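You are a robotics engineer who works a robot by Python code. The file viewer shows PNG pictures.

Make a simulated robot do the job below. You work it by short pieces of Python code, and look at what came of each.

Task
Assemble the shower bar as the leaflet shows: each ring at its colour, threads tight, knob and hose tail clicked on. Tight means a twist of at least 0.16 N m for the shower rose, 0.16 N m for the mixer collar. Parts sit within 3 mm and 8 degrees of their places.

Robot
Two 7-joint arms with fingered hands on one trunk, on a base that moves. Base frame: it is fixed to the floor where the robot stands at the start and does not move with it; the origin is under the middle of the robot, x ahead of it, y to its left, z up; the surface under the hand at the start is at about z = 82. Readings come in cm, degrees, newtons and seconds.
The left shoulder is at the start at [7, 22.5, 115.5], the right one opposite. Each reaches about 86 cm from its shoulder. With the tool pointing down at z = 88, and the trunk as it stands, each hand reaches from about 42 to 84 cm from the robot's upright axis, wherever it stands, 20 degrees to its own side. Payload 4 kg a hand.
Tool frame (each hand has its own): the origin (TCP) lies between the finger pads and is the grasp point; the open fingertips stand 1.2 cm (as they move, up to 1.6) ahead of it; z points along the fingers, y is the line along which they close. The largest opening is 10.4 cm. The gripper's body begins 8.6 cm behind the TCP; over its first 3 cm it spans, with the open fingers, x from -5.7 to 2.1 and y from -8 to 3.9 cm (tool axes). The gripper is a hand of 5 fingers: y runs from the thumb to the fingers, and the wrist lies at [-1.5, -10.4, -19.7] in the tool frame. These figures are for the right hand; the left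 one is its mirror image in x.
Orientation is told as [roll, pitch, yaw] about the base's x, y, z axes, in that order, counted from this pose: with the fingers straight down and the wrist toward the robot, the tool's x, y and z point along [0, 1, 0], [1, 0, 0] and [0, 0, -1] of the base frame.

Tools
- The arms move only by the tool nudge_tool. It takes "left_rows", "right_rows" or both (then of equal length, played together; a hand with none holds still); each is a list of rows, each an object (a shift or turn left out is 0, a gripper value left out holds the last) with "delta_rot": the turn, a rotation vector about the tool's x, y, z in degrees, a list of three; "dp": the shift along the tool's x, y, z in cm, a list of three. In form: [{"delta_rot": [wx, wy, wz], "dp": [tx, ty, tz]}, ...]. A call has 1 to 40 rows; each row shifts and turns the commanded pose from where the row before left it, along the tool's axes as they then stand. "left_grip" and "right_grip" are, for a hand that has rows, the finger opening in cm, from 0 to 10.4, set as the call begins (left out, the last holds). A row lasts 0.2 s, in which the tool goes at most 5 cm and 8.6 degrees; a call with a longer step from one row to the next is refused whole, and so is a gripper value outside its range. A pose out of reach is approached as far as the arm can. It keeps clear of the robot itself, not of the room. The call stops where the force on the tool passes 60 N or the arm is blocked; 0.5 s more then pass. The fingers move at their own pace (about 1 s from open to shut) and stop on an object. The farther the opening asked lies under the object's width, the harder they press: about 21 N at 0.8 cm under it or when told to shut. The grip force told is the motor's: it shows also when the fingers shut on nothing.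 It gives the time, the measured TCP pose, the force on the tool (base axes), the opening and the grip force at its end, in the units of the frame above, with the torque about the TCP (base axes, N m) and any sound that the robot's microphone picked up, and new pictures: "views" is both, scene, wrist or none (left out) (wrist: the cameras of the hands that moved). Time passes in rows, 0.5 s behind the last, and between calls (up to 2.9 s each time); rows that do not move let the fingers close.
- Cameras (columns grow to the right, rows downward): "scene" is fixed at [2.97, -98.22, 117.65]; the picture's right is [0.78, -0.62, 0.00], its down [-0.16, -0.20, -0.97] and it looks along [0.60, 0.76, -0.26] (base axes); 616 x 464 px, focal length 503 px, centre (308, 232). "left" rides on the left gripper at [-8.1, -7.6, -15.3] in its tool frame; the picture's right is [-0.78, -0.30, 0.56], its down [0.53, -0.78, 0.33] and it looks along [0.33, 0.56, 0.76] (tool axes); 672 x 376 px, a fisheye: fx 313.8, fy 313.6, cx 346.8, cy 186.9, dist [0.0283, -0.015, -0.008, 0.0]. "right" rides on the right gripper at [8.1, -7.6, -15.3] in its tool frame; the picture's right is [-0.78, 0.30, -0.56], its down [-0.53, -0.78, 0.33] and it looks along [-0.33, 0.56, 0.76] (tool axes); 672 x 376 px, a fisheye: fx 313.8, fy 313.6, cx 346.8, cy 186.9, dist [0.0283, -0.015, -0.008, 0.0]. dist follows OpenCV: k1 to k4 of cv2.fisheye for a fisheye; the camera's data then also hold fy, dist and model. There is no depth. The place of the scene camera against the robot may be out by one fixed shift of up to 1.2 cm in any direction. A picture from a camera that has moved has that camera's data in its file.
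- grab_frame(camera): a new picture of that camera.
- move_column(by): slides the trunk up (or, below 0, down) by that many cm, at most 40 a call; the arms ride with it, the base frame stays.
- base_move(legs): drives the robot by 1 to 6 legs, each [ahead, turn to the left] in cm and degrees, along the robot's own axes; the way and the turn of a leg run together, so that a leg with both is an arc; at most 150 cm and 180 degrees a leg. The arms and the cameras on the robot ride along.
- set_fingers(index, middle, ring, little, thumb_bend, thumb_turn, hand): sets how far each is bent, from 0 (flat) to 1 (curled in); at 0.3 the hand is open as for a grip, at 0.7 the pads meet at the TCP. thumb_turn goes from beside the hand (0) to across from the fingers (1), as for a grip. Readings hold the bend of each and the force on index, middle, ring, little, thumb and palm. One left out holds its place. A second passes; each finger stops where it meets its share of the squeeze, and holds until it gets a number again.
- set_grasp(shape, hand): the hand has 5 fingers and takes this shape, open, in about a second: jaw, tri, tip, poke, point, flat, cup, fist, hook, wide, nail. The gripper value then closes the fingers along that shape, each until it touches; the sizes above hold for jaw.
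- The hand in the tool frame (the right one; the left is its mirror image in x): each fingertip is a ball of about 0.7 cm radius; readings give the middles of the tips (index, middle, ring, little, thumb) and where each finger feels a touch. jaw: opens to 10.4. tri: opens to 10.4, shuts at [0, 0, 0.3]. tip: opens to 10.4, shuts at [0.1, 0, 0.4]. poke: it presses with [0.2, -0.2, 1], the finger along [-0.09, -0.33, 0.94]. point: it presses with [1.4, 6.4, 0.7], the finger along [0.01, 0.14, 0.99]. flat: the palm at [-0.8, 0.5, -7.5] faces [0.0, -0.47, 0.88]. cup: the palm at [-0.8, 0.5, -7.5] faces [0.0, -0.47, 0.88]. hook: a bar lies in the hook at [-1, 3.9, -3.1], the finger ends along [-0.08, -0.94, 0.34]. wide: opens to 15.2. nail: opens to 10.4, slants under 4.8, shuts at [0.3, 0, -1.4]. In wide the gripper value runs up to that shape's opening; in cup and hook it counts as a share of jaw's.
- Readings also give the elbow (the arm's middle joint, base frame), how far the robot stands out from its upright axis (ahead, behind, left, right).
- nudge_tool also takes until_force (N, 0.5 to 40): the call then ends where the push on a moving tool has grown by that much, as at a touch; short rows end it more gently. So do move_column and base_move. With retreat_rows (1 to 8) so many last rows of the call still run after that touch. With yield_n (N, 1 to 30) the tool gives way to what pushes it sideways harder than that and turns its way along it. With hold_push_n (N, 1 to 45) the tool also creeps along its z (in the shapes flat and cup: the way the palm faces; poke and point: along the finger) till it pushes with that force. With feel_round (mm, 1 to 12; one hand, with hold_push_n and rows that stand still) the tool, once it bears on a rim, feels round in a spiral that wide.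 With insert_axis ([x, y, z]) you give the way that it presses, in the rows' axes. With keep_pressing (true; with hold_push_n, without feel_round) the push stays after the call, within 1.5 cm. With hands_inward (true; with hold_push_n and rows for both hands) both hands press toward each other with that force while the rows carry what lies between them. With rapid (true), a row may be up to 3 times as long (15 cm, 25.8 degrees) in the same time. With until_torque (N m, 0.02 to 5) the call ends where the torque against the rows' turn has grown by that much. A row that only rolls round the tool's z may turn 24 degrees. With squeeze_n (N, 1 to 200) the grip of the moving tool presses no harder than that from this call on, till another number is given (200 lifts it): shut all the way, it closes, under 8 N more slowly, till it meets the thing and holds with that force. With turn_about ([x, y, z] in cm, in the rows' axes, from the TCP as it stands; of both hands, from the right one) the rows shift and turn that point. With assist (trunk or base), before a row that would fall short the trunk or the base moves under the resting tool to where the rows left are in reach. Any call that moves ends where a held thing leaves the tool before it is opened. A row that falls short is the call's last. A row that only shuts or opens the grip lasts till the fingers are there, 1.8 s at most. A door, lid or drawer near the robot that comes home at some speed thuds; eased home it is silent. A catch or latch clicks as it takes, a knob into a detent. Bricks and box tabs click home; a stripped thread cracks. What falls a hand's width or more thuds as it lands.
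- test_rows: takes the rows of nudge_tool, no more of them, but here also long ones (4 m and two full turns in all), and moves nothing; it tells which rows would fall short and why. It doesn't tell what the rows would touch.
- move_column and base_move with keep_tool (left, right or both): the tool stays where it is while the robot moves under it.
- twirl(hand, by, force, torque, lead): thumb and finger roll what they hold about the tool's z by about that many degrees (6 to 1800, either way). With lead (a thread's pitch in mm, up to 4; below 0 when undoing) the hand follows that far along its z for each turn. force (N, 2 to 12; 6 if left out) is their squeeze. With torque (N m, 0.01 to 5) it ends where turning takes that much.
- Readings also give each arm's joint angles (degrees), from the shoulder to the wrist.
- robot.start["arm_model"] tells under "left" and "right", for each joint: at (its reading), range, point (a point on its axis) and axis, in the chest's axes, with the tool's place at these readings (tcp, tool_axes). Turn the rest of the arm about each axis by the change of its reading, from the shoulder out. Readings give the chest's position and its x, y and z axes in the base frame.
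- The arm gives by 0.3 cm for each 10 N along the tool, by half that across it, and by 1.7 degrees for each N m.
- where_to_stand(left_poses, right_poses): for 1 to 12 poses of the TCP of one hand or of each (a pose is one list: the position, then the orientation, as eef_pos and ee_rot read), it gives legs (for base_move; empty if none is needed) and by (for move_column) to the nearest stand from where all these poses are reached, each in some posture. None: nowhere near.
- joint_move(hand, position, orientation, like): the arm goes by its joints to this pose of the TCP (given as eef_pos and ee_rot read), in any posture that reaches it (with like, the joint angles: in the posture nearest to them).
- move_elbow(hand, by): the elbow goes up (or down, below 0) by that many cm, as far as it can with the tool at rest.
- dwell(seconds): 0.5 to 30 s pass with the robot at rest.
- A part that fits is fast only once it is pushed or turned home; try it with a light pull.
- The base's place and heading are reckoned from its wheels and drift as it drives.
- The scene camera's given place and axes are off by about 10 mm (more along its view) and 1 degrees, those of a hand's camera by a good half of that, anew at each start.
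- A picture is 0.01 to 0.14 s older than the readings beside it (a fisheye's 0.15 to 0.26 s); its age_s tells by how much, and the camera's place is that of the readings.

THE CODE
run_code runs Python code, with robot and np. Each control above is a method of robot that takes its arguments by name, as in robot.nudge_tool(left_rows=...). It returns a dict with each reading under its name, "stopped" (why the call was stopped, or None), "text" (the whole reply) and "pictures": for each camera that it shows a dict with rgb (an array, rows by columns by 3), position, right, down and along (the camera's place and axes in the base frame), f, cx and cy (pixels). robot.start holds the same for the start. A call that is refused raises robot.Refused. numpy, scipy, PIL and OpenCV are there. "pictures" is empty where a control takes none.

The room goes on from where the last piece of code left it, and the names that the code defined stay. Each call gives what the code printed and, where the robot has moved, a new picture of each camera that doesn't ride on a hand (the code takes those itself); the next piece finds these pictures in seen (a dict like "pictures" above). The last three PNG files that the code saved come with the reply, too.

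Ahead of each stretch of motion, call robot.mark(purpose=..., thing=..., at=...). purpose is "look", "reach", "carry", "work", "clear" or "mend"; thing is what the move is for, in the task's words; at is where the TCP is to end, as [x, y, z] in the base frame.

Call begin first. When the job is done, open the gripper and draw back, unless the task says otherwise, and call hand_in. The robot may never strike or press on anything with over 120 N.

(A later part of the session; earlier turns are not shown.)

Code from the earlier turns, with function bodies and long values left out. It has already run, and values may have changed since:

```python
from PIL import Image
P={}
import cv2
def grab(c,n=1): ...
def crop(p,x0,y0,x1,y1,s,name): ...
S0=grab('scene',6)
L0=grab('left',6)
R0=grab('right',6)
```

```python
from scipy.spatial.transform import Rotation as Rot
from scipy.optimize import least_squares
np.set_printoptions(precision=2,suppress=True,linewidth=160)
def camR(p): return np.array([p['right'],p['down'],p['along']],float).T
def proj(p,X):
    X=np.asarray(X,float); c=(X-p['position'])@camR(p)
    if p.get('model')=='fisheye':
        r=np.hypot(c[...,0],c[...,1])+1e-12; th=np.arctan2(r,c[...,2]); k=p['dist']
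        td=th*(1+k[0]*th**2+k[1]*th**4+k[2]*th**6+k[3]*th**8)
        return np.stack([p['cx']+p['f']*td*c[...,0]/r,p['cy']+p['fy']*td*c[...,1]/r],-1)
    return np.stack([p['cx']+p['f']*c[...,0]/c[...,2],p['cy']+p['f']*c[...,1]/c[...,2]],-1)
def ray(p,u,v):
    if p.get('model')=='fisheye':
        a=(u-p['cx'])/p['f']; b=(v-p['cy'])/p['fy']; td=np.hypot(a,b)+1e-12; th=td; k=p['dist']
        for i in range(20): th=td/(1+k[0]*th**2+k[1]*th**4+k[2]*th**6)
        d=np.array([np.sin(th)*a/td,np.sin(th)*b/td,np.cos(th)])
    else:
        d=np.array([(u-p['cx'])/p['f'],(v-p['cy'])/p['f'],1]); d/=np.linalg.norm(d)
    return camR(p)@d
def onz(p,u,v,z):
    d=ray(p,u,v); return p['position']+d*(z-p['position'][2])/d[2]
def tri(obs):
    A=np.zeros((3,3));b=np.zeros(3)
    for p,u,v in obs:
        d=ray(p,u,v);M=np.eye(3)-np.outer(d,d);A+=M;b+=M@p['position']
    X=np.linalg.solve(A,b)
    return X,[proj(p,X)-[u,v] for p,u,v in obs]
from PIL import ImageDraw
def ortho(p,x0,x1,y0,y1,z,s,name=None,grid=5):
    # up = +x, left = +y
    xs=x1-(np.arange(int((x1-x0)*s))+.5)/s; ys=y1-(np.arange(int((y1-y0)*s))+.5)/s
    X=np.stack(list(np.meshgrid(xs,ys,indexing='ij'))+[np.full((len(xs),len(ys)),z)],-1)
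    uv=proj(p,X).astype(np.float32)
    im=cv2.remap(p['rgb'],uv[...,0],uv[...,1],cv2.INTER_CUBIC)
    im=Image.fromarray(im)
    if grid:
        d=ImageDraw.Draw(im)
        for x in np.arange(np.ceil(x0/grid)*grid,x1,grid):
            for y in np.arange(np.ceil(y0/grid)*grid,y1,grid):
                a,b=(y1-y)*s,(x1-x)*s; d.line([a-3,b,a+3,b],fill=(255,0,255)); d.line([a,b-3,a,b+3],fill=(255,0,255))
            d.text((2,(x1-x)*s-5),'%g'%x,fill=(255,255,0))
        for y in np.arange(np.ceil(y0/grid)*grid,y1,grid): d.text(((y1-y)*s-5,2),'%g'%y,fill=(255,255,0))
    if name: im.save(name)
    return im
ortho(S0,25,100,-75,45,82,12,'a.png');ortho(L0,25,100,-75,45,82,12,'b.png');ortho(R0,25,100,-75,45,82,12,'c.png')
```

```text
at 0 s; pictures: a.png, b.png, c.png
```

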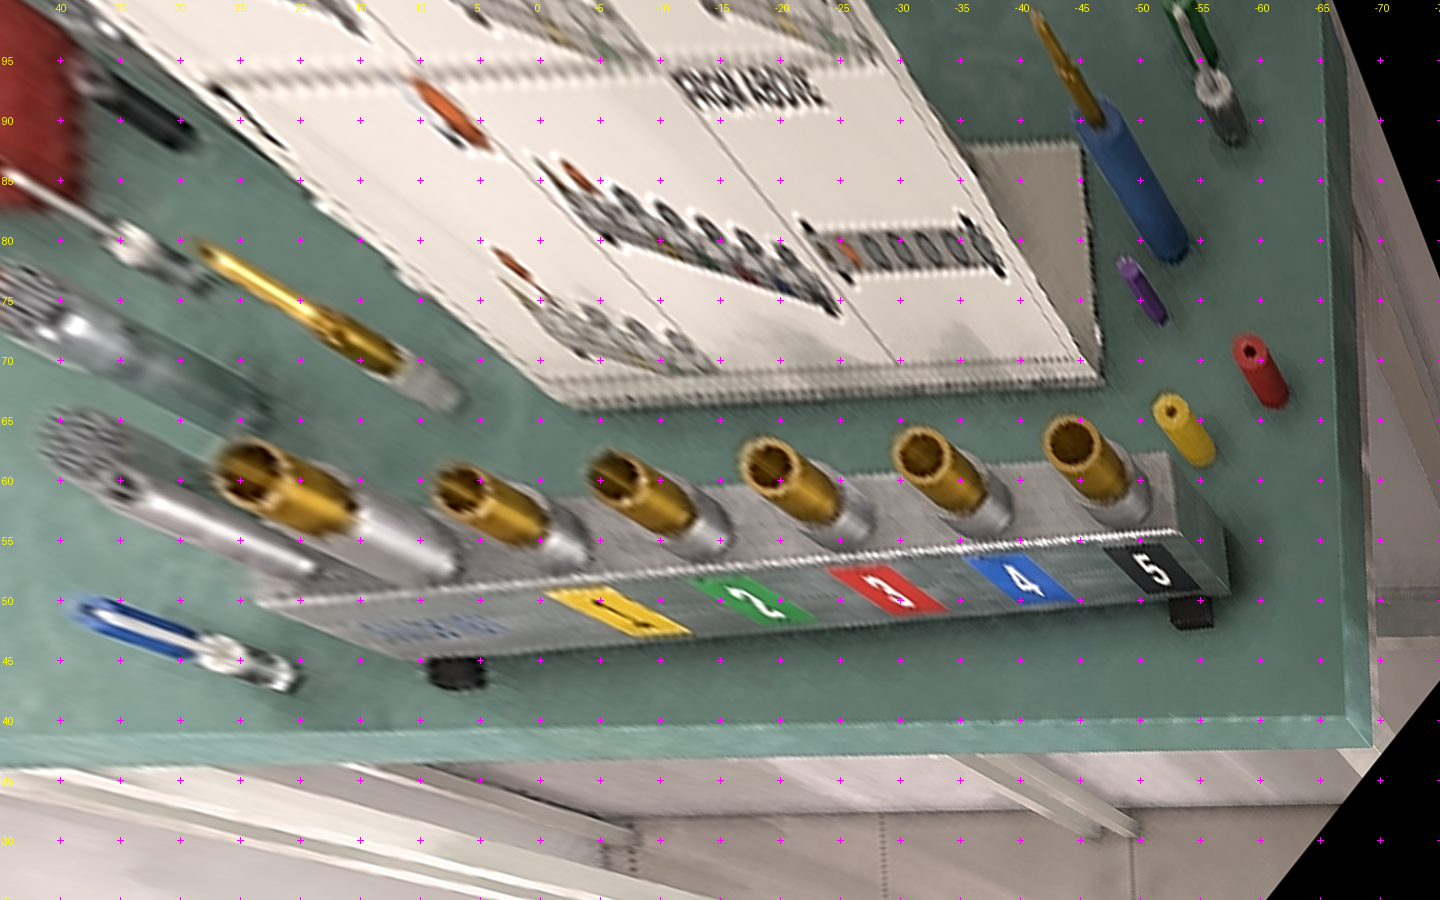

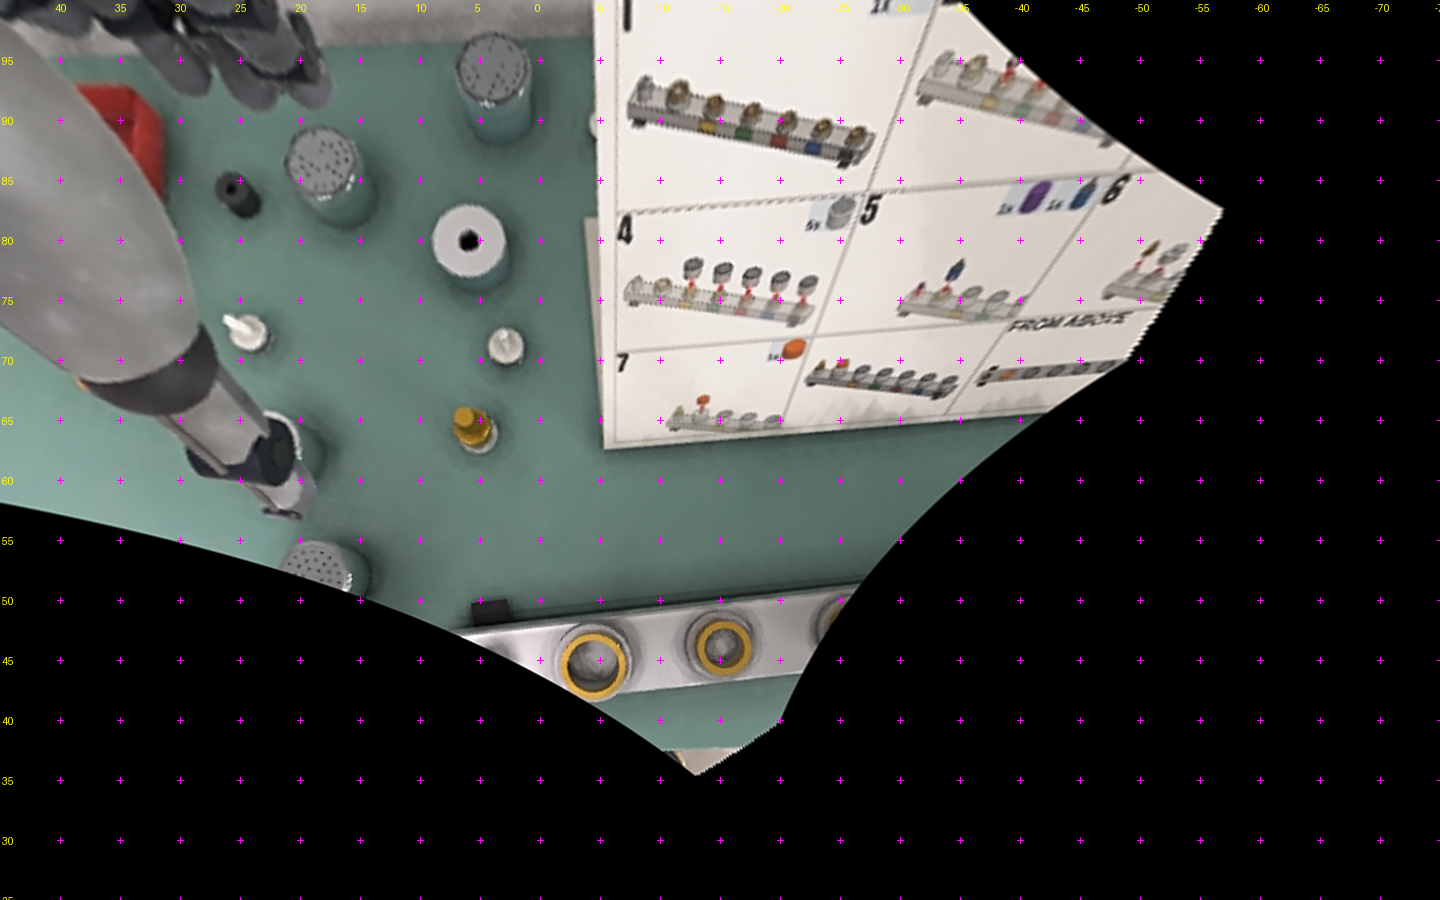

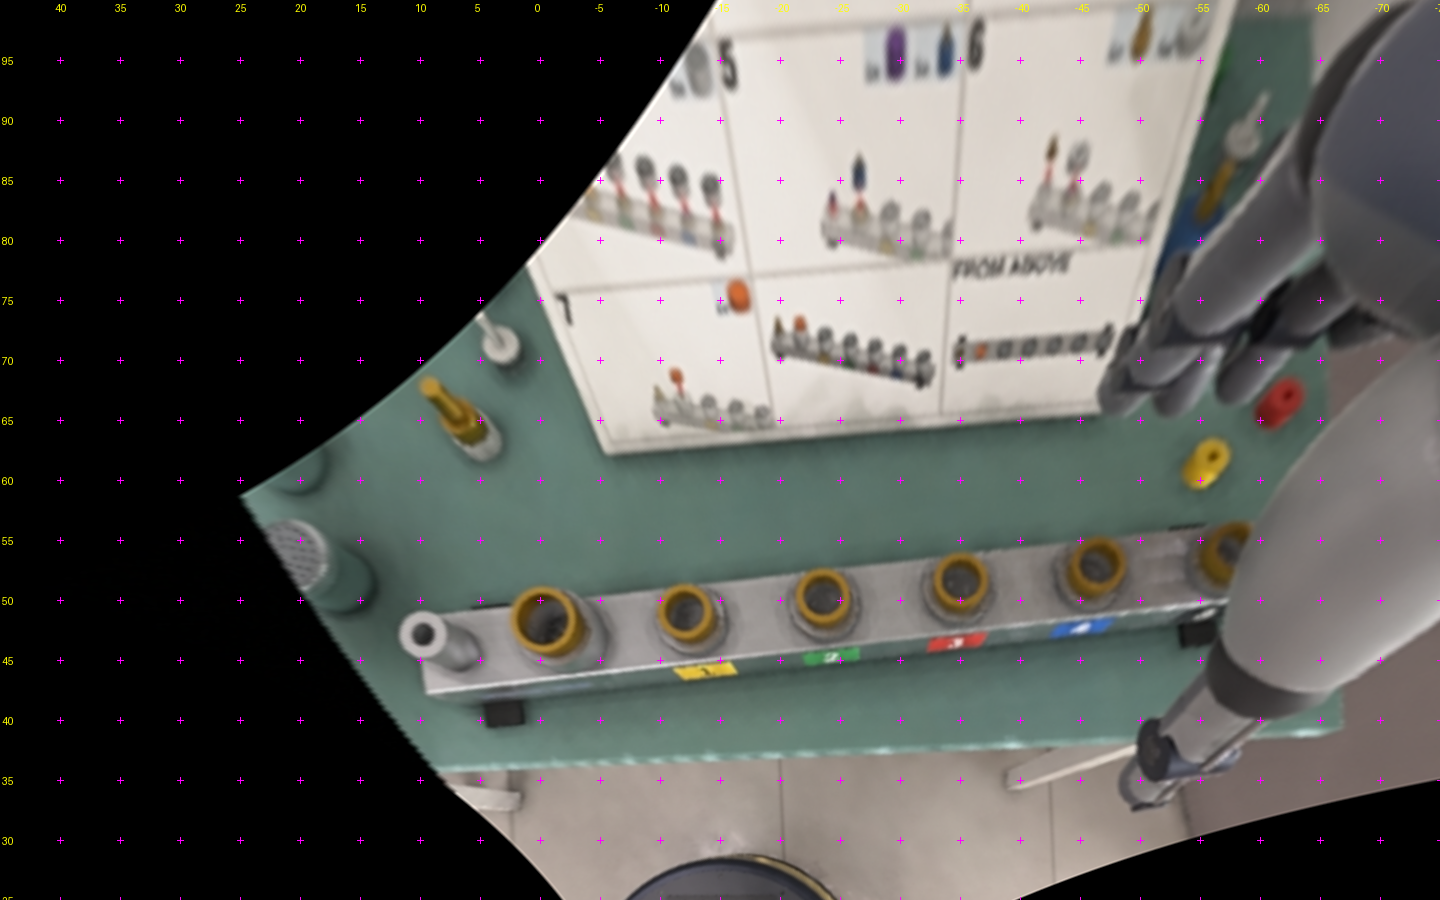

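```python
AM=robot.start['arm_model']
R0m=np.array([[0,1,0],[1,0,0],[0,0,-1]],float).T
def rpy2R(rpy): return Rot.from_euler('xyz',rpy,degrees=True).as_matrix()@R0m
def R2rpy(R): return Rot.from_matrix(R@R0m.T).as_euler('xyz',degrees=True)
def rodr(a,t):
    K=np.array([[0,-a[2],a[1]],[a[2],0,-a[0]],[-a[1],a[0],0]]); return np.eye(3)+np.sin(t)*K+(1-np.cos(t))*K@K
def fk(h,q,full=False):
    m=AM[h]; R=np.eye(3); t=np.zeros(3); pts=[]; axs=[]
    for i in range(7):
        a=np.array(m['axis'][i]); a=a/np.linalg.norm(a); p=np.array(m['point'][i])
        pts.append(R@p+t); axs.append(R@a)
        Ri=rodr(a,np.radians(q[i]-m['at'][i])); t=R@(p-Ri@p)+t; R=R@Ri
    T=R@np.array(m['tcp'])+t; Rt=R@np.array(m['tool_axes']).T
    if full: return T,Rt,np.array(pts),np.array(axs)
    return T,Rt
def ik(h,pos,R,q0,margin=2,it=80):
    rg=np.array(AM[h]['range'],float); lo=rg[:,0]+margin; hi=rg[:,1]-margin
    q=np.clip(np.array(q0,float),lo,hi)
    for k in range(it):
        T,Rt,pts,axs=fk(h,q,True)
        e=np.r_[pos-T,20*Rot.from_matrix(R@Rt.T).as_rotvec()]
        if np.linalg.norm(e)<0.02: break
        J=np.vstack([np.cross(axs,T-pts).T,20*axs.T])
        w=np.ones(7)
        for rep in range(3):
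            Jw=J*w; dq=w*(Jw.T@np.linalg.solve(Jw@Jw.T+1.0*np.eye(6),e))
            bad=((q<=lo+1e-6)&(dq<0))|((q>=hi-1e-6)&(dq>0))
            if not (bad&(w>0)).any(): break
            w[bad]=0
        dq=np.degrees(dq); s=max(1,np.abs(dq).max()/15); q=np.clip(q+dq/s,lo,hi)
    return q,np.linalg.norm(e)
def ikm(h,pos,R,n=8,seed=0):
    rng=np.random.default_rng(seed); rg=np.array(AM[h]['range'],float)
    best=None
    for i in range(n):
        q0=np.array([50,60,-20,80,60,-50,30.]) if i==0 else rng.uniform(rg[:,0],rg[:,1])
        q,e=ik(h,pos,R,q0)
        if best is None or e<best[1]: best=(q,e)
        if e<0.05: break
    return best
for h in ['left','right']:
    T,Rt,pts,axs=fk(h,np.zeros(7),True); print(h,T,'\n',Rt,'\n',pts,'\n',axs)
print(np.linalg.norm(pts[3]-pts[1]),np.linalg.norm(pts[5]-pts[3]),np.linalg.norm(pts[6]-pts[5]))
pts3={'leaf_TL':[(S0,314,135),(L0,381,49.5)],'leaf_TR':[(S0,479,150.5),(R0,465,51.5)],'leaf_BL':[(S0,266,254),(L0,516,236),(R0,160.5,58)],'leaf_BR':[(S0,420,311),(R0,356,173.5)]}
for k,v in pts3.items(): print(k,tri(v))
print(robot.where_to_stand(left_poses=[[89,-5,85,0,0,-45]]))
```

```text
left [  3.48  21.01 -86.03] 
 [[ 0.   0.8 -0.6]
 [ 1.  -0.  -0. ]
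 [-0.  -0.6 -0.8]] 
 [[  6.98  15.52   0.01]
 [  6.97  22.52   0.01]
 [  6.97  22.52  -9.89]
 [  8.98  22.52 -32.99]
 [  6.99  22.52 -42.91]
 [  7.    22.52 -63.99]
 [  7.    22.52 -69.49]] 
 [[ 0. -1.  0.]
 [ 1.  0.  0.]
 [-0.  0.  1.]
 [-0. -1.  0.]
 [-0.  0.  1.]
 [-0. -1.  0.]
 [-0.  0.  1.]]
right [  3.49 -20.98 -86.03] 
 [[-0.   0.8 -0.6]
 [ 1.   0.  -0. ]
 [-0.  -0.6 -0.8]] 
 [[  6.98 -15.48   0.01]
 [  6.98 -22.48   0.01]
 [  6.99 -22.48  -9.89]
 [  8.99 -22.48 -32.99]
 [  7.01 -22.48 -42.91]
 [  7.02 -22.48 -63.99]
 [  7.02 -22.48 -69.5 ]] 
 [[ 0. -1.  0.]
 [-1. -0. -0.]
 [ 0. -0. -1.]
 [ 0. -1.  0.]
 [ 0. -0. -1.]
 [ 0. -1.  0.]
 [ 0. -0. -1.]]
33.06501669431926 31.060867328469264 5.506005811838556
leaf_TL (array([ 78.19,  -4.49, 108.89]), [array([-2.58,  2.9 ]), array([-2.47, -9.1 ])])
leaf_TR (array([ 81.7 , -46.91, 108.42]), [array([-1.33,  3.13]), array([ 2.82, -1.54])])
leaf_BL (array([62.52, -5.85, 82.92]), [array([-4.66,  2.93]), array([ 1.8 , -3.32]), array([ 3.13, -4.54])])
leaf_BR (array([ 66.63, -47.57,  82.24]), [array([-3.59,  3.4 ]), array([ 3.7 , -2.34])])
{'stopped': None, 'text': 'legs: [[30.0, 0.0]]\nby: 0.0', 'legs': [[30.0, 0.0]], 'by': 0.0, 'pictures': {}}
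at 0 s; pictures: scene
```

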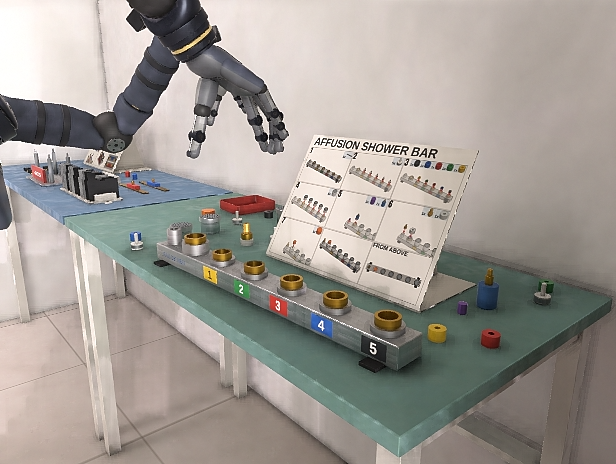

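```python
st=robot.start
im=Image.fromarray(S0['rgb']).resize((616*2,464*2),Image.BICUBIC); big=Image.new('RGB',(1632,928),(255,255,255)); big.paste(im,(400,0)); d=ImageDraw.Draw(big)
ch=np.array(st['chest position'])
for h in ['left','right']:
    T,Rt,pts,axs=fk(h,st[h+'_joint angles'],True)
    uv=proj(S0,np.vstack([pts,T])+ch)*2+[400,0]
    d.line([tuple(x) for x in uv],fill=(255,0,0),width=2)
for x in [0,10,15,20]:
    uv=proj(S0,np.array([[x,0,z] for z in range(20,130,10)]))*2+[400,0]
    for a,z in zip(uv,range(20,130,10)): d.text(tuple(a),'.%d,%d'%(x,z),fill=(0,150,0))
big.save('a.png')
crop(R0,0,200,260,376,5,'b.png')
def pose(h,r): return np.array(r[h+'_eef_pos'],float),rpy2R(r[h+'_ee_rot'])
def rows_between(p0,R0,p1,R1,n):
    rows=[]; rv=Rot.from_matrix(R0.T@R1).as_rotvec(); R=R0.copy()
    for i in range(n):
        rows.append({'dp':list(R.T@((p1-p0)/n)),'delta_rot':list(np.degrees(rv/n))}); R=R@Rot.from_rotvec(rv/n).as_matrix()
    return rows
p0,Rr=pose('left',st)
for tgt,yaw in [([35,0,90],-30),([30,0,90],-60),([25,0,90],-60),([20,0,90],-90),([10,0,90],-90),([10,0,70],-90)]:
    r=robot.test_rows(left_rows=rows_between(p0,Rr,np.array(tgt,float),rpy2R([0,0,yaw]),20)); print(tgt,yaw,r['text'])
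```

```text
[35, 0, 90] -30 every row is in reach
left fingertips at the last pose, as now bent (base frame): [[39.6, -3.3, 89.9], [40.6, -1.9, 89.8], [41.5, -0.4, 90.2], [42.0, 1.0, 92.1], [29.8, 3.1, 90.0]]
[30, 0, 90] -60 every row is in reach
left fingertips at the last pose, as now bent (base frame): [[32.3, -5.2, 89.9], [33.8, -4.4, 89.8], [35.4, -3.6, 90.2], [36.5, -2.6, 92.1], [27.0, 5.3, 90.0]]
[25, 0, 90] -60 left hand would fall short: row 16, 17, 18, 19, 20 (row 16: joint 4 at its end (1 is at the shoulder); short by 1.2 cm and 1.0 degrees; the last pose is in reach with the trunk moved by 10.0 cm; with assist the robot looks for a place from which the rows are in reach)
left fingertips at the last pose, as now bent (base frame): [[27.3, -5.2, 89.9], [28.8, -4.4, 89.8], [30.3, -3.7, 90.2], [31.5, -2.6, 92.1], [22.0, 5.2, 90.0]]
[20, 0, 90] -90 left hand would fall short: row 15, 16, 17, 18, 19, 20 (row 15: joint 4 at its end (1 is at the shoulder); short by 0.8 cm and 1.0 degrees; the last pose is in reach with the trunk moved by 10.0 cm; with assist the robot looks for a place from which the rows are in reach)
left fingertips at the last pose, as now bent (base frame): [[19.3, -5.6, 89.9], [21.0, -5.7, 89.8], [22.7, -5.8, 90.2], [24.2, -5.5, 92.1], [19.9, 6.1, 90.0]]
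[10, 0, 90] -90 left hand would fall short: row 12, 13, 14, 15, 16, 17, 18, 19, 20 (row 12: joint 4 at its end (1 is at the shoulder); short by 2.8 cm and 4.0 degrees; the last pose is in reach with the trunk moved by 20.0 cm; with assist the robot looks for a place from which the rows are in reach)
left fingertips at the last pose, as now bent (base frame): [[9.3, -5.7, 89.9], [11.0, -5.8, 89.8], [12.7, -5.9, 90.2], [14.2, -5.6, 92.1], [9.9, 6.0, 90.0]]
[10, 0, 70] -90 left hand would fall short: row 12, 13, 14, 15, 19, 20 (row 12: joint 4 at its end (1 is at the shoulder); short by 1.0 cm and 1.0 degrees; another posture of the arm reaches the last pose; with assist the robot looks for a place from which the rows are in reach)
left fingertips at the last pose, as now bent (base frame): [[9.3, -5.7, 69.9], [11.0, -5.8, 69.8], [12.7, -5.9, 70.2], [14.2, -5.6, 72.1], [9.9, 6.0, 70.0]]
at 0 s; pictures: scene, a.png, b.png
```

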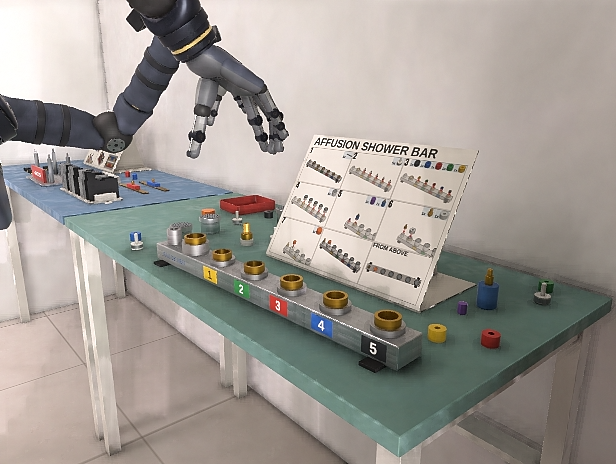

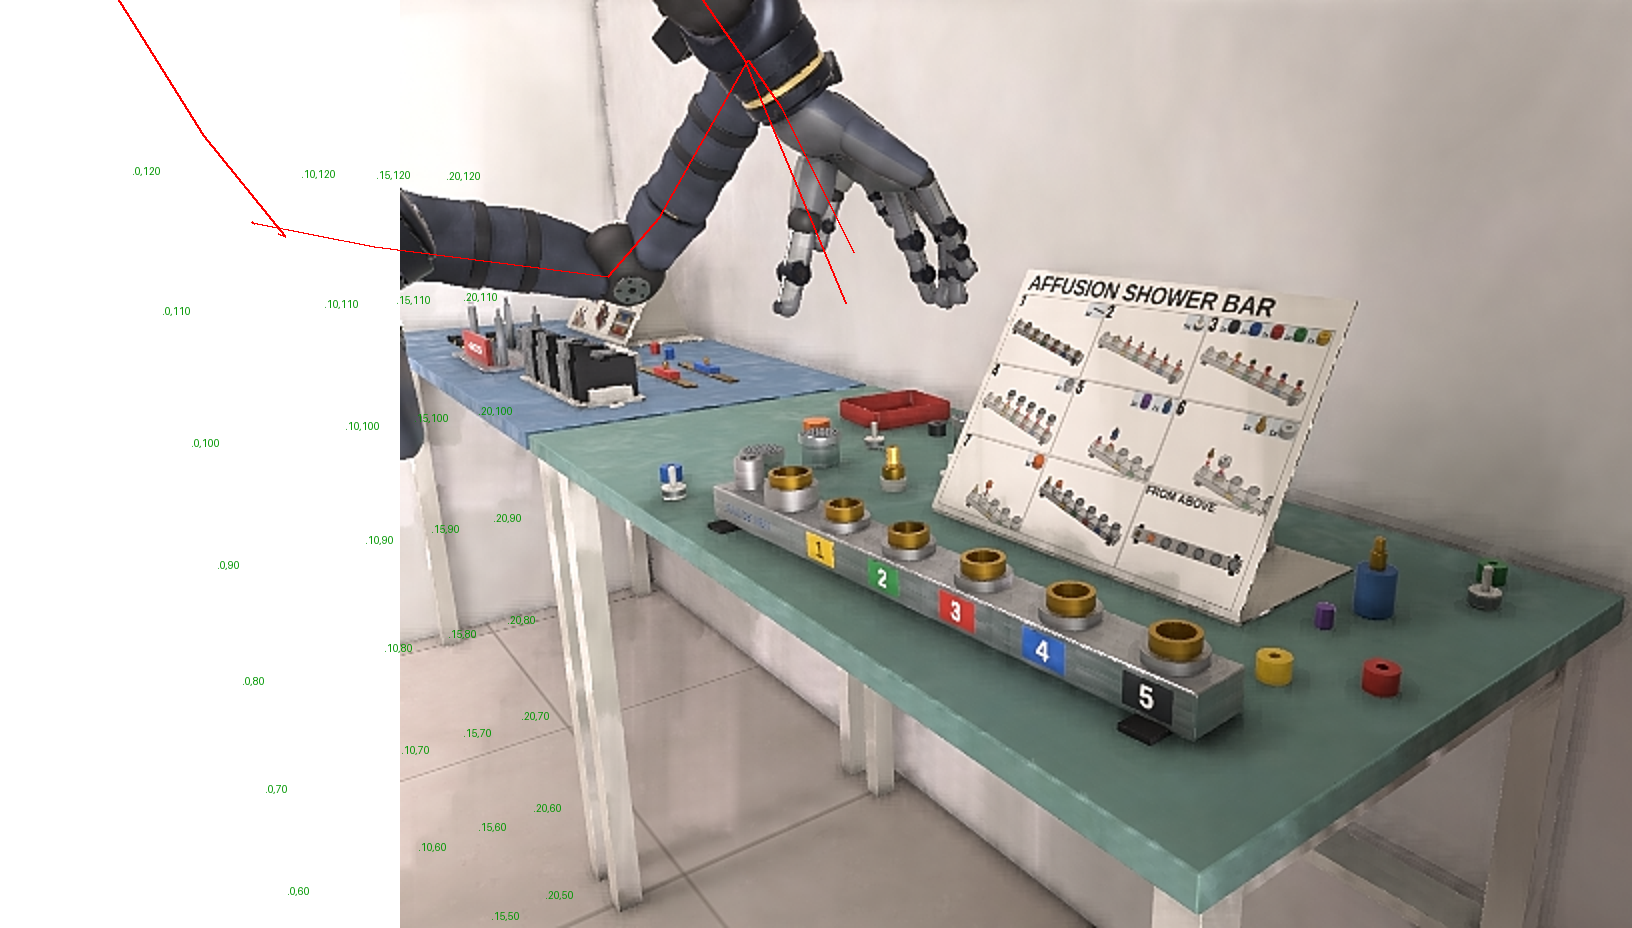

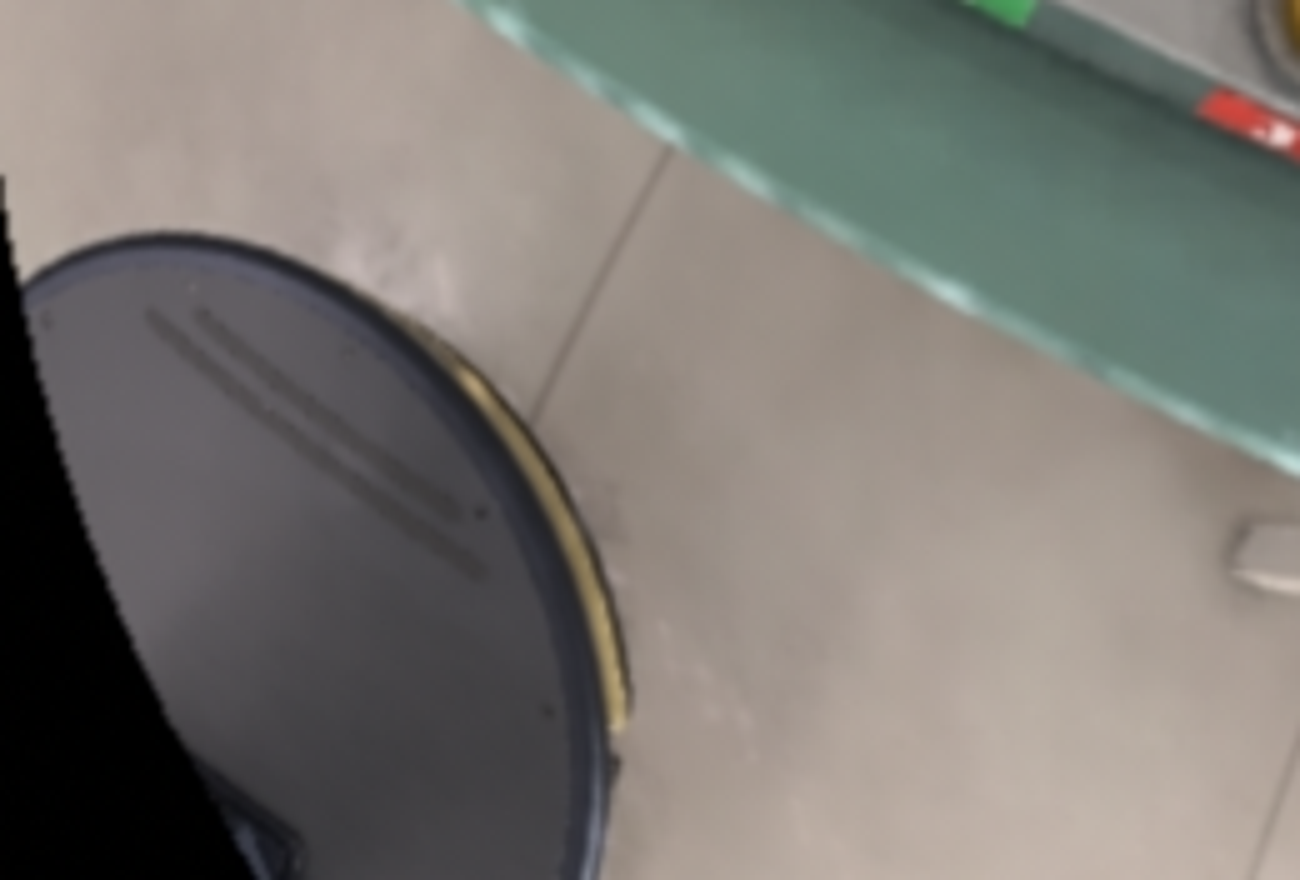

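```python
import time
def Rz(a): return Rot.from_euler('z',a,degrees=True).as_matrix()
# analytic feasibility: shoulder-elbow-wrist with swivel sampling
def arm_solutions(h,pos,R):
    # pos,R in chest frame; returns list of (q,elbow)
    sg=1 if h=='left' else -1
    Sh=np.array([6.98,22.5*sg,0]); W=pos+R@np.array([1.5*sg,-10.45,-19.7])
    d=W-Sh; L=np.linalg.norm(d)
    a,b=33.065,31.06
    if L>a+b-0.3 or L<22: return None
    n=d/L; u=np.array([0,0,-1.])-n*(-n[2]); u/=np.linalg.norm(u); v=np.cross(n,u)
    c=(a*a-b*b+L*L)/(2*L); r=np.sqrt(a*a-c*c)
    ph=np.radians(np.arange(-180,180,10))
    E=Sh+n*c+r*(np.cos(ph)[:,None]*u+np.sin(ph)[:,None]*v)
    up=(E-Sh)/a; fo=(W-E)/b
    q2=np.degrees(np.arcsin(up[:,1]*sg)); q1=np.degrees(np.arctan2(up[:,0],-up[:,2]))
    ax7=R@np.array([0,0.602,0.7986]); q6=np.degrees(np.arccos(fo@ax7))
    ok=(q2>-18)&(q6<108)&(q1>-60)&(q1<165)
    return E,ok,L,q2,q6
def feas(h,p,yaws,base,cols=(-15,-10,-5,0,5,10,15)):
    out={}
    Rb=Rz(base[2])
    for yaw in yaws:
        for c in cols:
            ch=np.array([base[0],base[1],115.5+c])
            s=arm_solutions(h,Rb.T@(np.array(p,float)-ch),Rb.T@rpy2R([0,0,yaw]))
            if s is None: continue
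            E,ok,L,q2,q6=s; ok=ok&(E[:,2]+ch[2]>98)
            if ok.any(): out.setdefault(yaw,[]).append(c)
    return out
socks={'in':(45.5,3.5,91),'mix':(46.3,-4.5,92),'S1':(47.3,-14.5,91),'S3':(49.3,-34.5,91),'S4':(50.3,-44.5,91),'S5':(51.3,-54.5,91)}
LP={'stA':(42,19,84),'stD':(89,-5,84),'black':(83.5,24.5,83.5),'rose4':(91,3,86),'knob':(68,33,84)}
RP={'stE':(87,-57,84),'green':(94,-54,83.5),'red':(65.5,-61,83.5)}
for base in [(18,-20,0),(20,-22,0),(20,-18,-10),(22,-20,0)]:
    print(base)
    for h,PP in [('left',{**socks,**LP}),('right',{**socks,**RP})]:
        for k,p in PP.items():
            o=feas(h,p,range(-135,136,15),base)
            print('  ',h,k,' '.join('%d:[%d,%d]'%(y,min(c),max(c)) for y,c in o.items()))
```

```text
] 60:[-15,15] 75:[-15,15] 90:[-15,15] 105:[-15,15] 120:[-15,15] 135:[-15,15]
   right stE -105:[-15,5] -90:[-15,10] -75:[-15,15] -60:[-15,15] -45:[-15,15] -30:[-15,15] -15:[-15,15] 0:[-15,15] 15:[-15,15] 30:[-15,15] 45:[-15,15] 60:[-15,5] 75:[-15,-5]
   right green -75:[-15,-5] -60:[-15,5] -45:[-15,10] -30:[-15,15] -15:[-15,15] 0:[-15,15] 15:[-15,10] 30:[-15,5] 45:[-15,-5]
   right red -135:[-15,15] -120:[-15,15] -105:[-15,15] -90:[-15,15] -75:[-15,15] -60:[-15,15] -45:[-15,15] -30:[-15,15] -15:[-15,15] 0:[-15,15] 15:[-15,15] 30:[-15,15] 45:[-15,15] 60:[-15,15] 75:[-15,15] 90:[-15,15] 105:[-15,15] 120:[-15,15] 135:[-15,15]
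(20, -18, -10)
   left in -135:[-15,15] -120:[-10,15] -105:[-10,15] -90:[10,15] -75:[10,15] -60:[15,15] -45:[15,15] 60:[15,15] 75:[15,15] 90:[10,15] 105:[10,15] 120:[-15,15] 135:[-15,15]
   left mix -135:[-15,15] -120:[-15,15] -105:[-15,15] -90:[10,15] -75:[15,15] -60:[15,15] 30:[15,15] 45:[15,15] 60:[10,15] 75:[-15,15] 90:[-15,15] 105:[-15,15] 120:[-15,15] 135:[-15,15]
   left S1 -135:[-15,15] -120:[-15,15] -105:[-15,15] -90:[10,15] -75:[10,15] -60:[15,15] -45:[15,15] -30:[15,15] -15:[15,15] 0:[10,15] 15:[-15,15] 30:[-15,15] 45:[-15,15] 60:[-15,15] 75:[-15,15] 90:[-15,15] 105:[-15,15] 120:[-15,15] 135:[-15,15]
   left S3 -135:[-15,15] -120:[-15,15] -105:[-15,15] -90:[-15,15] -75:[-15,15] -60:[-15,15] -45:[-15,15] -30:[-15,15] -15:[-15,15] 0:[-15,15] 15:[-15,-15] 135:[-10,5]
   left S4 -135:[-15,15] -120:[-15,15] -105:[-15,15] -90:[-15,15] -75:[-15,15] -60:[-15,15] -45:[-15,15] -30:[-15,15]
   left S5 
   left stA -135:[-15,15] -120:[-15,15] -105:[-15,15] -90:[-15,15] -75:[-15,15] -60:[-15,15] -45:[-15,15] -30:[-15,15] -15:[0,15] 0:[5,15] 15:[5,15] 30:[10,15] 45:[10,15] 60:[10,15] 75:[10,15] 90:[10,15] 105:[10,15] 120:[5,15] 135:[0,15]
   left stD -105:[-15,0] -90:[-15,10] -75:[-15,15] -60:[-15,15] -45:[-15,15] -30:[-15,15] -15:[-15,15] 0:[-15,15] 15:[-15,15] 30:[-15,15] 45:[-15,15] 60:[-15,15] 75:[-15,15] 90:[-15,10] 105:[-15,0]
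   left black -90:[-15,-5] -75:[-15,5] -60:[-15,10] -45:[-15,15] -30:[-15,15] -15:[-15,15] 0:[-15,15] 15:[-15,15] 30:[-15,15] 45:[-15,15] 60:[-15,15] 75:[-15,15] 90:[-15,15] 105:[-15,15] 120:[-15,10] 135:[-15,5]
   left rose4 -90:[-15,0] -75:[-15,10] -60:[-15,15] -45:[-15,15] -30:[-15,15] -15:[-15,15] 0:[-15,15] 15:[-15,15] 30:[-15,15] 45:[-15,15] 60:[-15,15] 75:[-15,15] 90:[-15,10] 105:[-15,0]
   left knob -135:[-15,10] -120:[-15,10] -105:[-15,15] -90:[-15,15] -75:[-15,15] -60:[-15,15] -45:[-15,15] -30:[-15,15] -15:[-15,15] 0:[-15,15] 15:[-15,15] 30:[-15,15] 45:[-15,15] 60:[-15,15] 75:[-15,15] 90:[-15,15] 105:[-15,15] 120:[-15,15] 135:[-15,15]
   right in 45:[15,15] 60:[10,15] 75:[-15,15] 90:[-15,15] 105:[-15,15] 120:[15,15]
   right mix 0:[15,15] 15:[-15,15] 30:[-15,15] 45:[-15,15] 60:[-15,15] 75:[-15,15] 90:[-15,15] 105:[-15,15] 120:[-15,15] 135:[-15,15]
   right S1 -135:[-15,15] -45:[-15,-15] -30:[-15,15] -15:[-15,15] 0:[-15,15] 15:[-15,15] 30:[-15,15] 45:[-15,15] 60:[-15,15] 75:[-15,15] 90:[-15,15] 105:[-15,15] 120:[-15,15] 135:[-15,15]
   right S3 -135:[-15,15] -120:[-15,15] -105:[-15,15] -90:[-15,15] -75:[-15,15] -60:[-15,15] -45:[-15,15] -30:[-15,15] -15:[10,15] 0:[10,15] 15:[10,15] 30:[10,15] 45:[-15,15] 60:[-15,15] 75:[-15,15] 90:[-15,15] 105:[-15,15] 120:[-15,15] 135:[-15,15]
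   right S4 -135:[-15,15] -120:[-15,15] -105:[-15,15] -90:[-15,15] -75:[-15,15] -60:[-15,15] -45:[10,15] -30:[10,15] -15:[10,15] 0:[10,15] 15:[10,15] 30:[-15,15] 45:[-15,15] 60:[-15,15] 75:[-15,15] 90:[-15,15] 105:[-15,15] 120:[-15,15] 135:[-15,15]
   right S5 -135:[-15,15] -120:[-15,15] -105:[-15,15] -90:[-15,15] -75:[-15,15] -60:[-15,15] -45:[-15,15] -30:[-15,15] -15:[-15,15] 0:[-10,15] 15:[-15,15] 30:[-15,15] 45:[-15,15] 60:[-15,15] 75:[-15,15] 90:[-15,15] 105:[-15,15] 120:[-15,15] 135:[-15,15]
   right stE -90:[-15,-5] -75:[-15,5] -60:[-15,10] -45:[-15,15] -30:[-15,15] -15:[-15,15] 0:[-15,15] 15:[-15,15] 30:[-15,10] 45:[-15,0]
   right green -45:[-15,-5] -30:[-15,0] -15:[-15,0] 0:[-15,0] 15:[-15,-10]
   right red -135:[-15,15] -120:[-15,15] -105:[-15,15] -90:[-15,15] -75:[-15,15] -60:[-15,15] -45:[-15,15] -30:[-15,15] -15:[-15,15] 0:[-15,15] 15:[-15,15] 30:[-15,15] 45:[-15,15] 60:[-15,15] 75:[-15,15] 90:[-15,15] 105:[-15,15] 120:[-15,15] 135:[-15,15]
(22, -20, 0)
   left in -135:[-15,15] -120:[-15,15] -105:[-15,15] -90:[5,15] -75:[10,15] -60:[10,15] -45:[15,15] -30:[15,15] 45:[15,15] 60:[15,15] 75:[15,15] 90:[10,15] 105:[-15,15] 120:[-15,15] 135:[-15,15]
   left mix -135:[-15,15] -120:[-15,15] -105:[-15,15] -90:[-15,15] -75:[15,15] -60:[15,15] 30:[15,15] 45:[15,15] 60:[10,15] 75:[-15,15] 90:[-15,15] 105:[-15,15] 120:[-15,15] 135:[-15,15]
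   left S1 -135:[-15,15] -120:[-15,15] -105:[-15,15] -90:[-15,15] -75:[10,15] -60:[15,15] -45:[15,15] -30:[15,15] -15:[15,15] 0:[10,15] 15:[-15,15] 30:[-15,15] 45:[-15,15] 60:[-15,15] 75:[-15,15] 90:[-15,15] 105:[-15,15] 120:[-15,15] 135:[-15,15]
   left S3 -135:[-15,15] -120:[-15,15] -105:[-15,15] -90:[-15,15] -75:[-15,15] -60:[-15,15] -45:[-15,15] -30:[-15,15] -15:[-15,15] 0:[-15,15]
   left S4 -135:[-15,15] -120:[-15,15] -105:[-15,15] -90:[-15,15] -75:[-15,15] -60:[-15,15] -45:[10,15]
   left S5 
   left stA -135:[-15,15] -120:[-15,15] -105:[-15,15] -90:[-15,15] -75:[-15,15] -60:[-15,15] -45:[-15,15] -30:[-15,15] -15:[0,15] 0:[5,15] 15:[5,15] 30:[10,15] 45:[10,15] 60:[10,15] 75:[10,15] 90:[10,15] 105:[5,15] 120:[5,15] 135:[-5,15]
   left stD -90:[-15,0] -75:[-15,10] -60:[-15,15] -45:[-15,15] -30:[-15,15] -15:[-15,15] 0:[-15,15] 15:[-15,15] 30:[-15,15] 45:[-15,15] 60:[-15,15] 75:[-15,10] 90:[-15,5]
   left black -75:[-15,0] -60:[-15,10] -45:[-15,15] -30:[-15,15] -15:[-15,15] 0:[-15,15] 15:[-15,15] 30:[-15,15] 45:[-15,15] 60:[-15,15] 75:[-15,15] 90:[-15,15] 105:[-15,15] 120:[-15,10] 135:[-15,0]
   left rose4 -75:[-15,5] -60:[-15,10] -45:[-15,15] -30:[-15,15] -15:[-15,15] 0:[-15,15] 15:[-15,15] 30:[-15,15] 45:[-15,15] 60:[-15,15] 75:[-15,15] 90:[-15,5]
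   left knob -135:[-10,5] -120:[-15,10] -105:[-15,10] -90:[-15,15] -75:[-15,15] -60:[-15,15] -45:[-15,15] -30:[-15,15] -15:[-15,15] 0:[-15,15] 15:[-15,15] 30:[-15,15] 45:[-15,15] 60:[-15,15] 75:[-15,15] 90:[-15,15] 105:[-15,15] 120:[-15,15] 135:[-15,15]
   right in 30:[15,15] 45:[10,15] 60:[-15,15] 75:[-15,15] 90:[-15,15] 105:[-15,15] 120:[-15,15] 135:[-15,15]
   right mix 0:[15,15] 15:[-15,15] 30:[-15,15] 45:[-15,15] 60:[-15,15] 75:[-15,15] 90:[-15,15] 105:[-15,15] 120:[-15,15] 135:[-15,15]
   right S1 -135:[-15,15] -120:[-15,15] -105:[-15,-10] -90:[-15,-15] -75:[-15,-15] -60:[-15,-15] -45:[-15,-15] -30:[-15,15] -15:[-15,15] 0:[-15,15] 15:[-15,15] 30:[-15,15] 45:[-15,15] 60:[-15,15] 75:[-15,15] 90:[-15,15] 105:[-15,15] 120:[-15,15] 135:[-15,15]
   right S3 -135:[-15,15] -120:[-15,15] -105:[-15,15] -90:[-15,15] -75:[-15,15] -60:[-15,15] -45:[10,15] -30:[15,15] -15:[15,15] 0:[15,15] 15:[15,15] 30:[15,15] 45:[15,15] 60:[10,15] 75:[10,15] 90:[-15,15] 105:[-15,15] 120:[-15,15] 135:[-15,15]
   right S4 -135:[-15,15] -120:[-15,15] -105:[-15,15] -90:[-15,15] -75:[10,15] -60:[15,15] -45:[15,15] -30:[15,15] -15:[15,15] 0:[15,15] 15:[15,15] 30:[15,15] 45:[10,15] 60:[5,15] 75:[-10,15] 90:[-15,15] 105:[-15,15] 120:[-15,15] 135:[-15,15]
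   right S5 -135:[-15,15] -120:[-15,15] -105:[-15,15] -90:[5,15] -75:[10,15] -60:[15,15] -45:[15,15] -30:[15,15] -15:[15,15] 0:[10,15] 15:[-15,15] 30:[-15,15] 45:[-15,15] 60:[-15,15] 75:[-15,15] 90:[-15,15] 105:[-15,15] 120:[-15,15] 135:[-15,15]
   right stE -120:[-15,0] -105:[-15,10] -90:[-15,15] -75:[-15,15] -60:[-15,15] -45:[-15,15] -30:[-15,15] -15:[-15,15] 0:[-15,15] 15:[-15,15] 30:[-15,15] 45:[-15,15] 60:[-15,10] 75:[-15,0]
   right green -90:[-15,-10] -75:[-15,5] -60:[-15,10] -45:[-15,15] -30:[-15,15] -15:[-15,15] 0:[-15,15] 15:[-15,15] 30:[-15,10] 45:[-15,0]
   right red -135:[-15,15] -120:[-15,15] -105:[-15,15] -90:[-15,15] -75:[-15,15] -60:[-15,15] -45:[-15,15] -30:[-15,15] -15:[-15,15] 0:[-15,15] 15:[-15,15] 30:[-15,15] 45:[-15,15] 60:[-15,15] 75:[-15,15] 90:[-15,15] 105:[-15,15] 120:[-15,15] 135:[-15,15]
at 0 s; pictures: none, as the robot has not moved
```

```python
def overlay(p,box,s,name,circles=(),balls=(),pts=()):
    x0,y0,x1,y1=box
    im=Image.fromarray(p['rgb'][y0:y1,x0:x1]).resize((int((x1-x0)*s),int((y1-y0)*s)),Image.BICUBIC); d=ImageDraw.Draw(im)
    f=lambda uv:[((u-x0+.5)*s,(v-y0+.5)*s) for u,v in uv]
    t=np.linspace(0,2*np.pi,49)
    for c,r in circles:
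        X=np.array(c)+r*np.stack([np.cos(t),np.sin(t),0*t],1); d.line(f(proj(p,X)),fill=(255,0,255))
    for c,r in balls:
        n=np.array(c)-p['position']; n/=np.linalg.norm(n); a=np.cross(n,[0,0,1.]); a/=np.linalg.norm(a); b=np.cross(n,a)
        X=np.array(c)+r*(np.cos(t)[:,None]*a+np.sin(t)[:,None]*b); d.line(f(proj(p,X)),fill=(0,255,255))
    for X in pts:
        (u,v),=f([proj(p,X)]); d.line([u-5,v,u+5,v],fill=(255,0,0)); d.line([u,v-5,u,v+5],fill=(255,0,0))
    if name: im.save(name)
    return im
for h,p,box,nm in [('left',L0,(220,120,420,376),'a.png'),('right',R0,(270,120,470,376),'b.png')]:
    T,R=pose(h,st)
    overlay(p,box,4,nm,balls=[(T+R@np.array(t),0.7) for t in st[h+'_fingertips']],pts=[T])
    print(h,R.T@(p['position']-T),'\n',R.T@camR(p))
print(st['left_eef_pos'],st['left_ee_rot'])
r=robot.grab_frame(camera='left'); print(r.keys(), r['text'])
```

```text
left [ -7.98  -7.58 -15.33] 
 [[-0.78  0.53  0.33]
 [-0.3  -0.78  0.55]
 [ 0.56  0.33  0.76]]
right [  8.22  -7.57 -15.31] 
 [[-0.78 -0.54 -0.33]
 [ 0.3  -0.78  0.56]
 [-0.56  0.33  0.76]]
[60.6, 4.03, 111.65] [0.1, 0.0, 0.0]
dict_keys(['stopped', 'text', 'taken', 'pictures']) taken
at 0 s; pictures: a.png, b.png
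```

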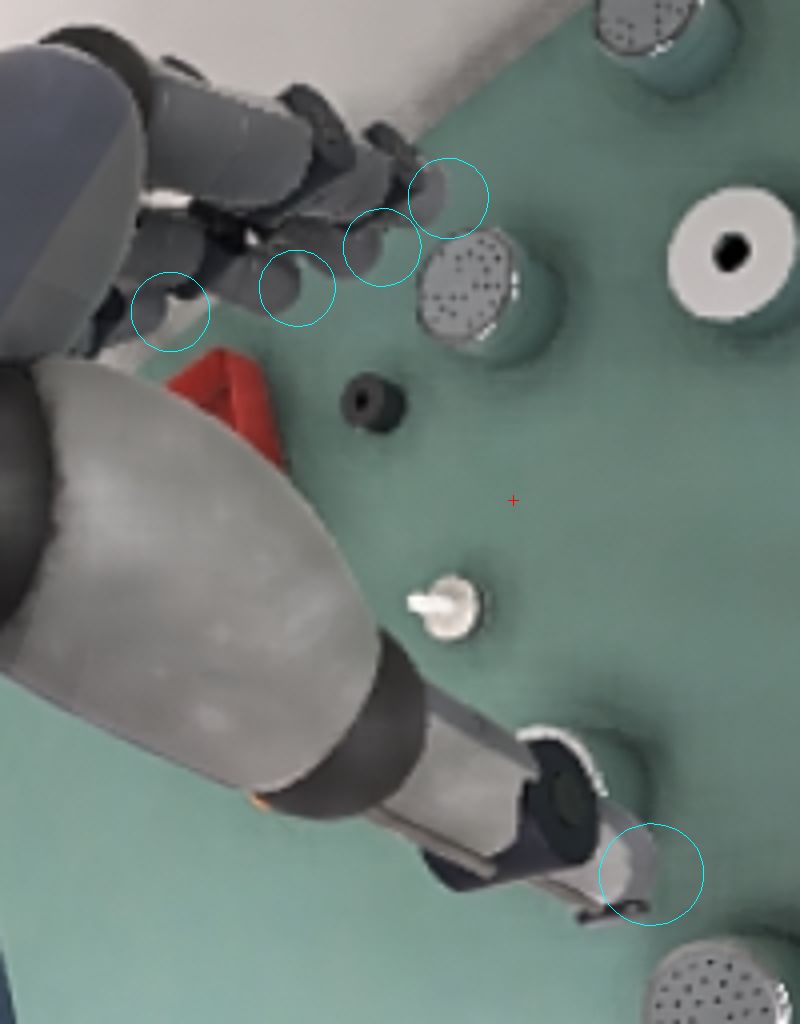

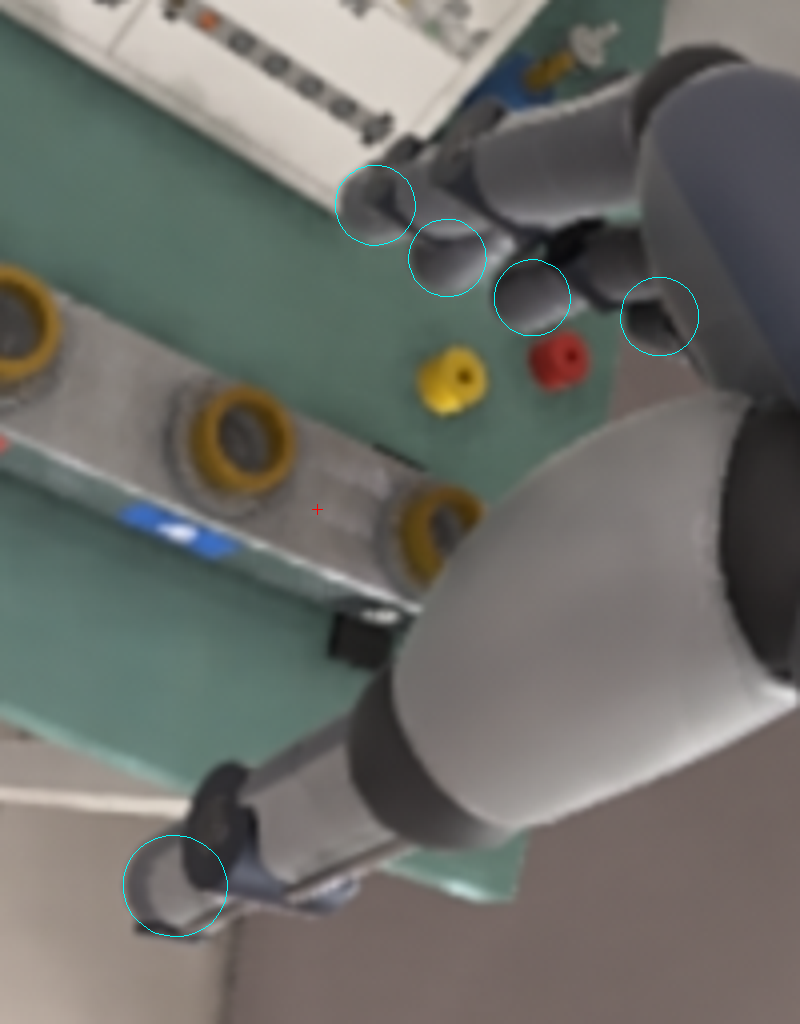

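```python
LOG=[]; VIEWS=[]
CMD={'left':[np.array([60.55,4.13,111.72]),rpy2R([0,0,0])],'right':[np.array([37.57,-35.32,110.62]),rpy2R([0,0,0])]}
last=dict(st)
def show(r,h,extra=()):
    global last
    last.update({k:v for k,v in r.items() if k!='pictures'}); LOG.append({k:v for k,v in r.items() if k!='pictures'})
    keys=['eef_pos','ee_rot','ft_force','torque','finger_gap','grasp_force','finger forces','elbow','joint angles']+list(extra)
    print('t',r.get('time'),'stopped:',r['stopped'],'|',' '.join('%s=%s'%(k,r.get(h+'_'+k)) for k in keys))
    known=('time','left_','right_','trunk travel','robot x','stands out','chest ')
    for l in r['text'].split('\n'):
        if not l.startswith(known): print('   >',l)
robot.mark(purpose='reach',thing='stem',at=[72,23.5,85])
r=robot.set_grasp(shape='tri',hand='left'); show(r,'left',['fingertips','bend'])
p=grab('left',2); T,R=pose('left',r)
print(p['position'],R.T@(p['position']-T))
overlay(p,(0,0,672,376),2,'a.png',balls=[(T+R@np.array(t),0.7) for t in r['left_fingertips']],pts=[T])
```

```text
t 0.9 stopped: None | eef_pos=[60.59, 4.03, 111.65] ee_rot=[0.1, 0.0, 0.0] ft_force=[0.1, 0.1, -0.1] torque=[-0.02, -0.02, -0.02] finger_gap=10.19 grasp_force=0.0 finger forces=[0.0, 0.1, 0.0, 0.1, 0.0, 0.1] elbow=[39.47, 24.17, 109.05] joint angles=[75.7, 4.9, -37.4, 87.7, 28.6, -115.2, 41.7] fingertips=[[-0.82, 5.79, 0.29], [0.89, 5.88, 0.48], [2.51, -0.83, -4.97], [3.72, -0.81, -5.61], [0.02, -5.85, 0.23]] bend=[0.31, 0.3, 0.92, 0.92, 0.3, 0.97]
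[ 53.01  -3.98 126.97] [ -7.98  -7.58 -15.33]
at 1 s; pictures: scene, a.png
```

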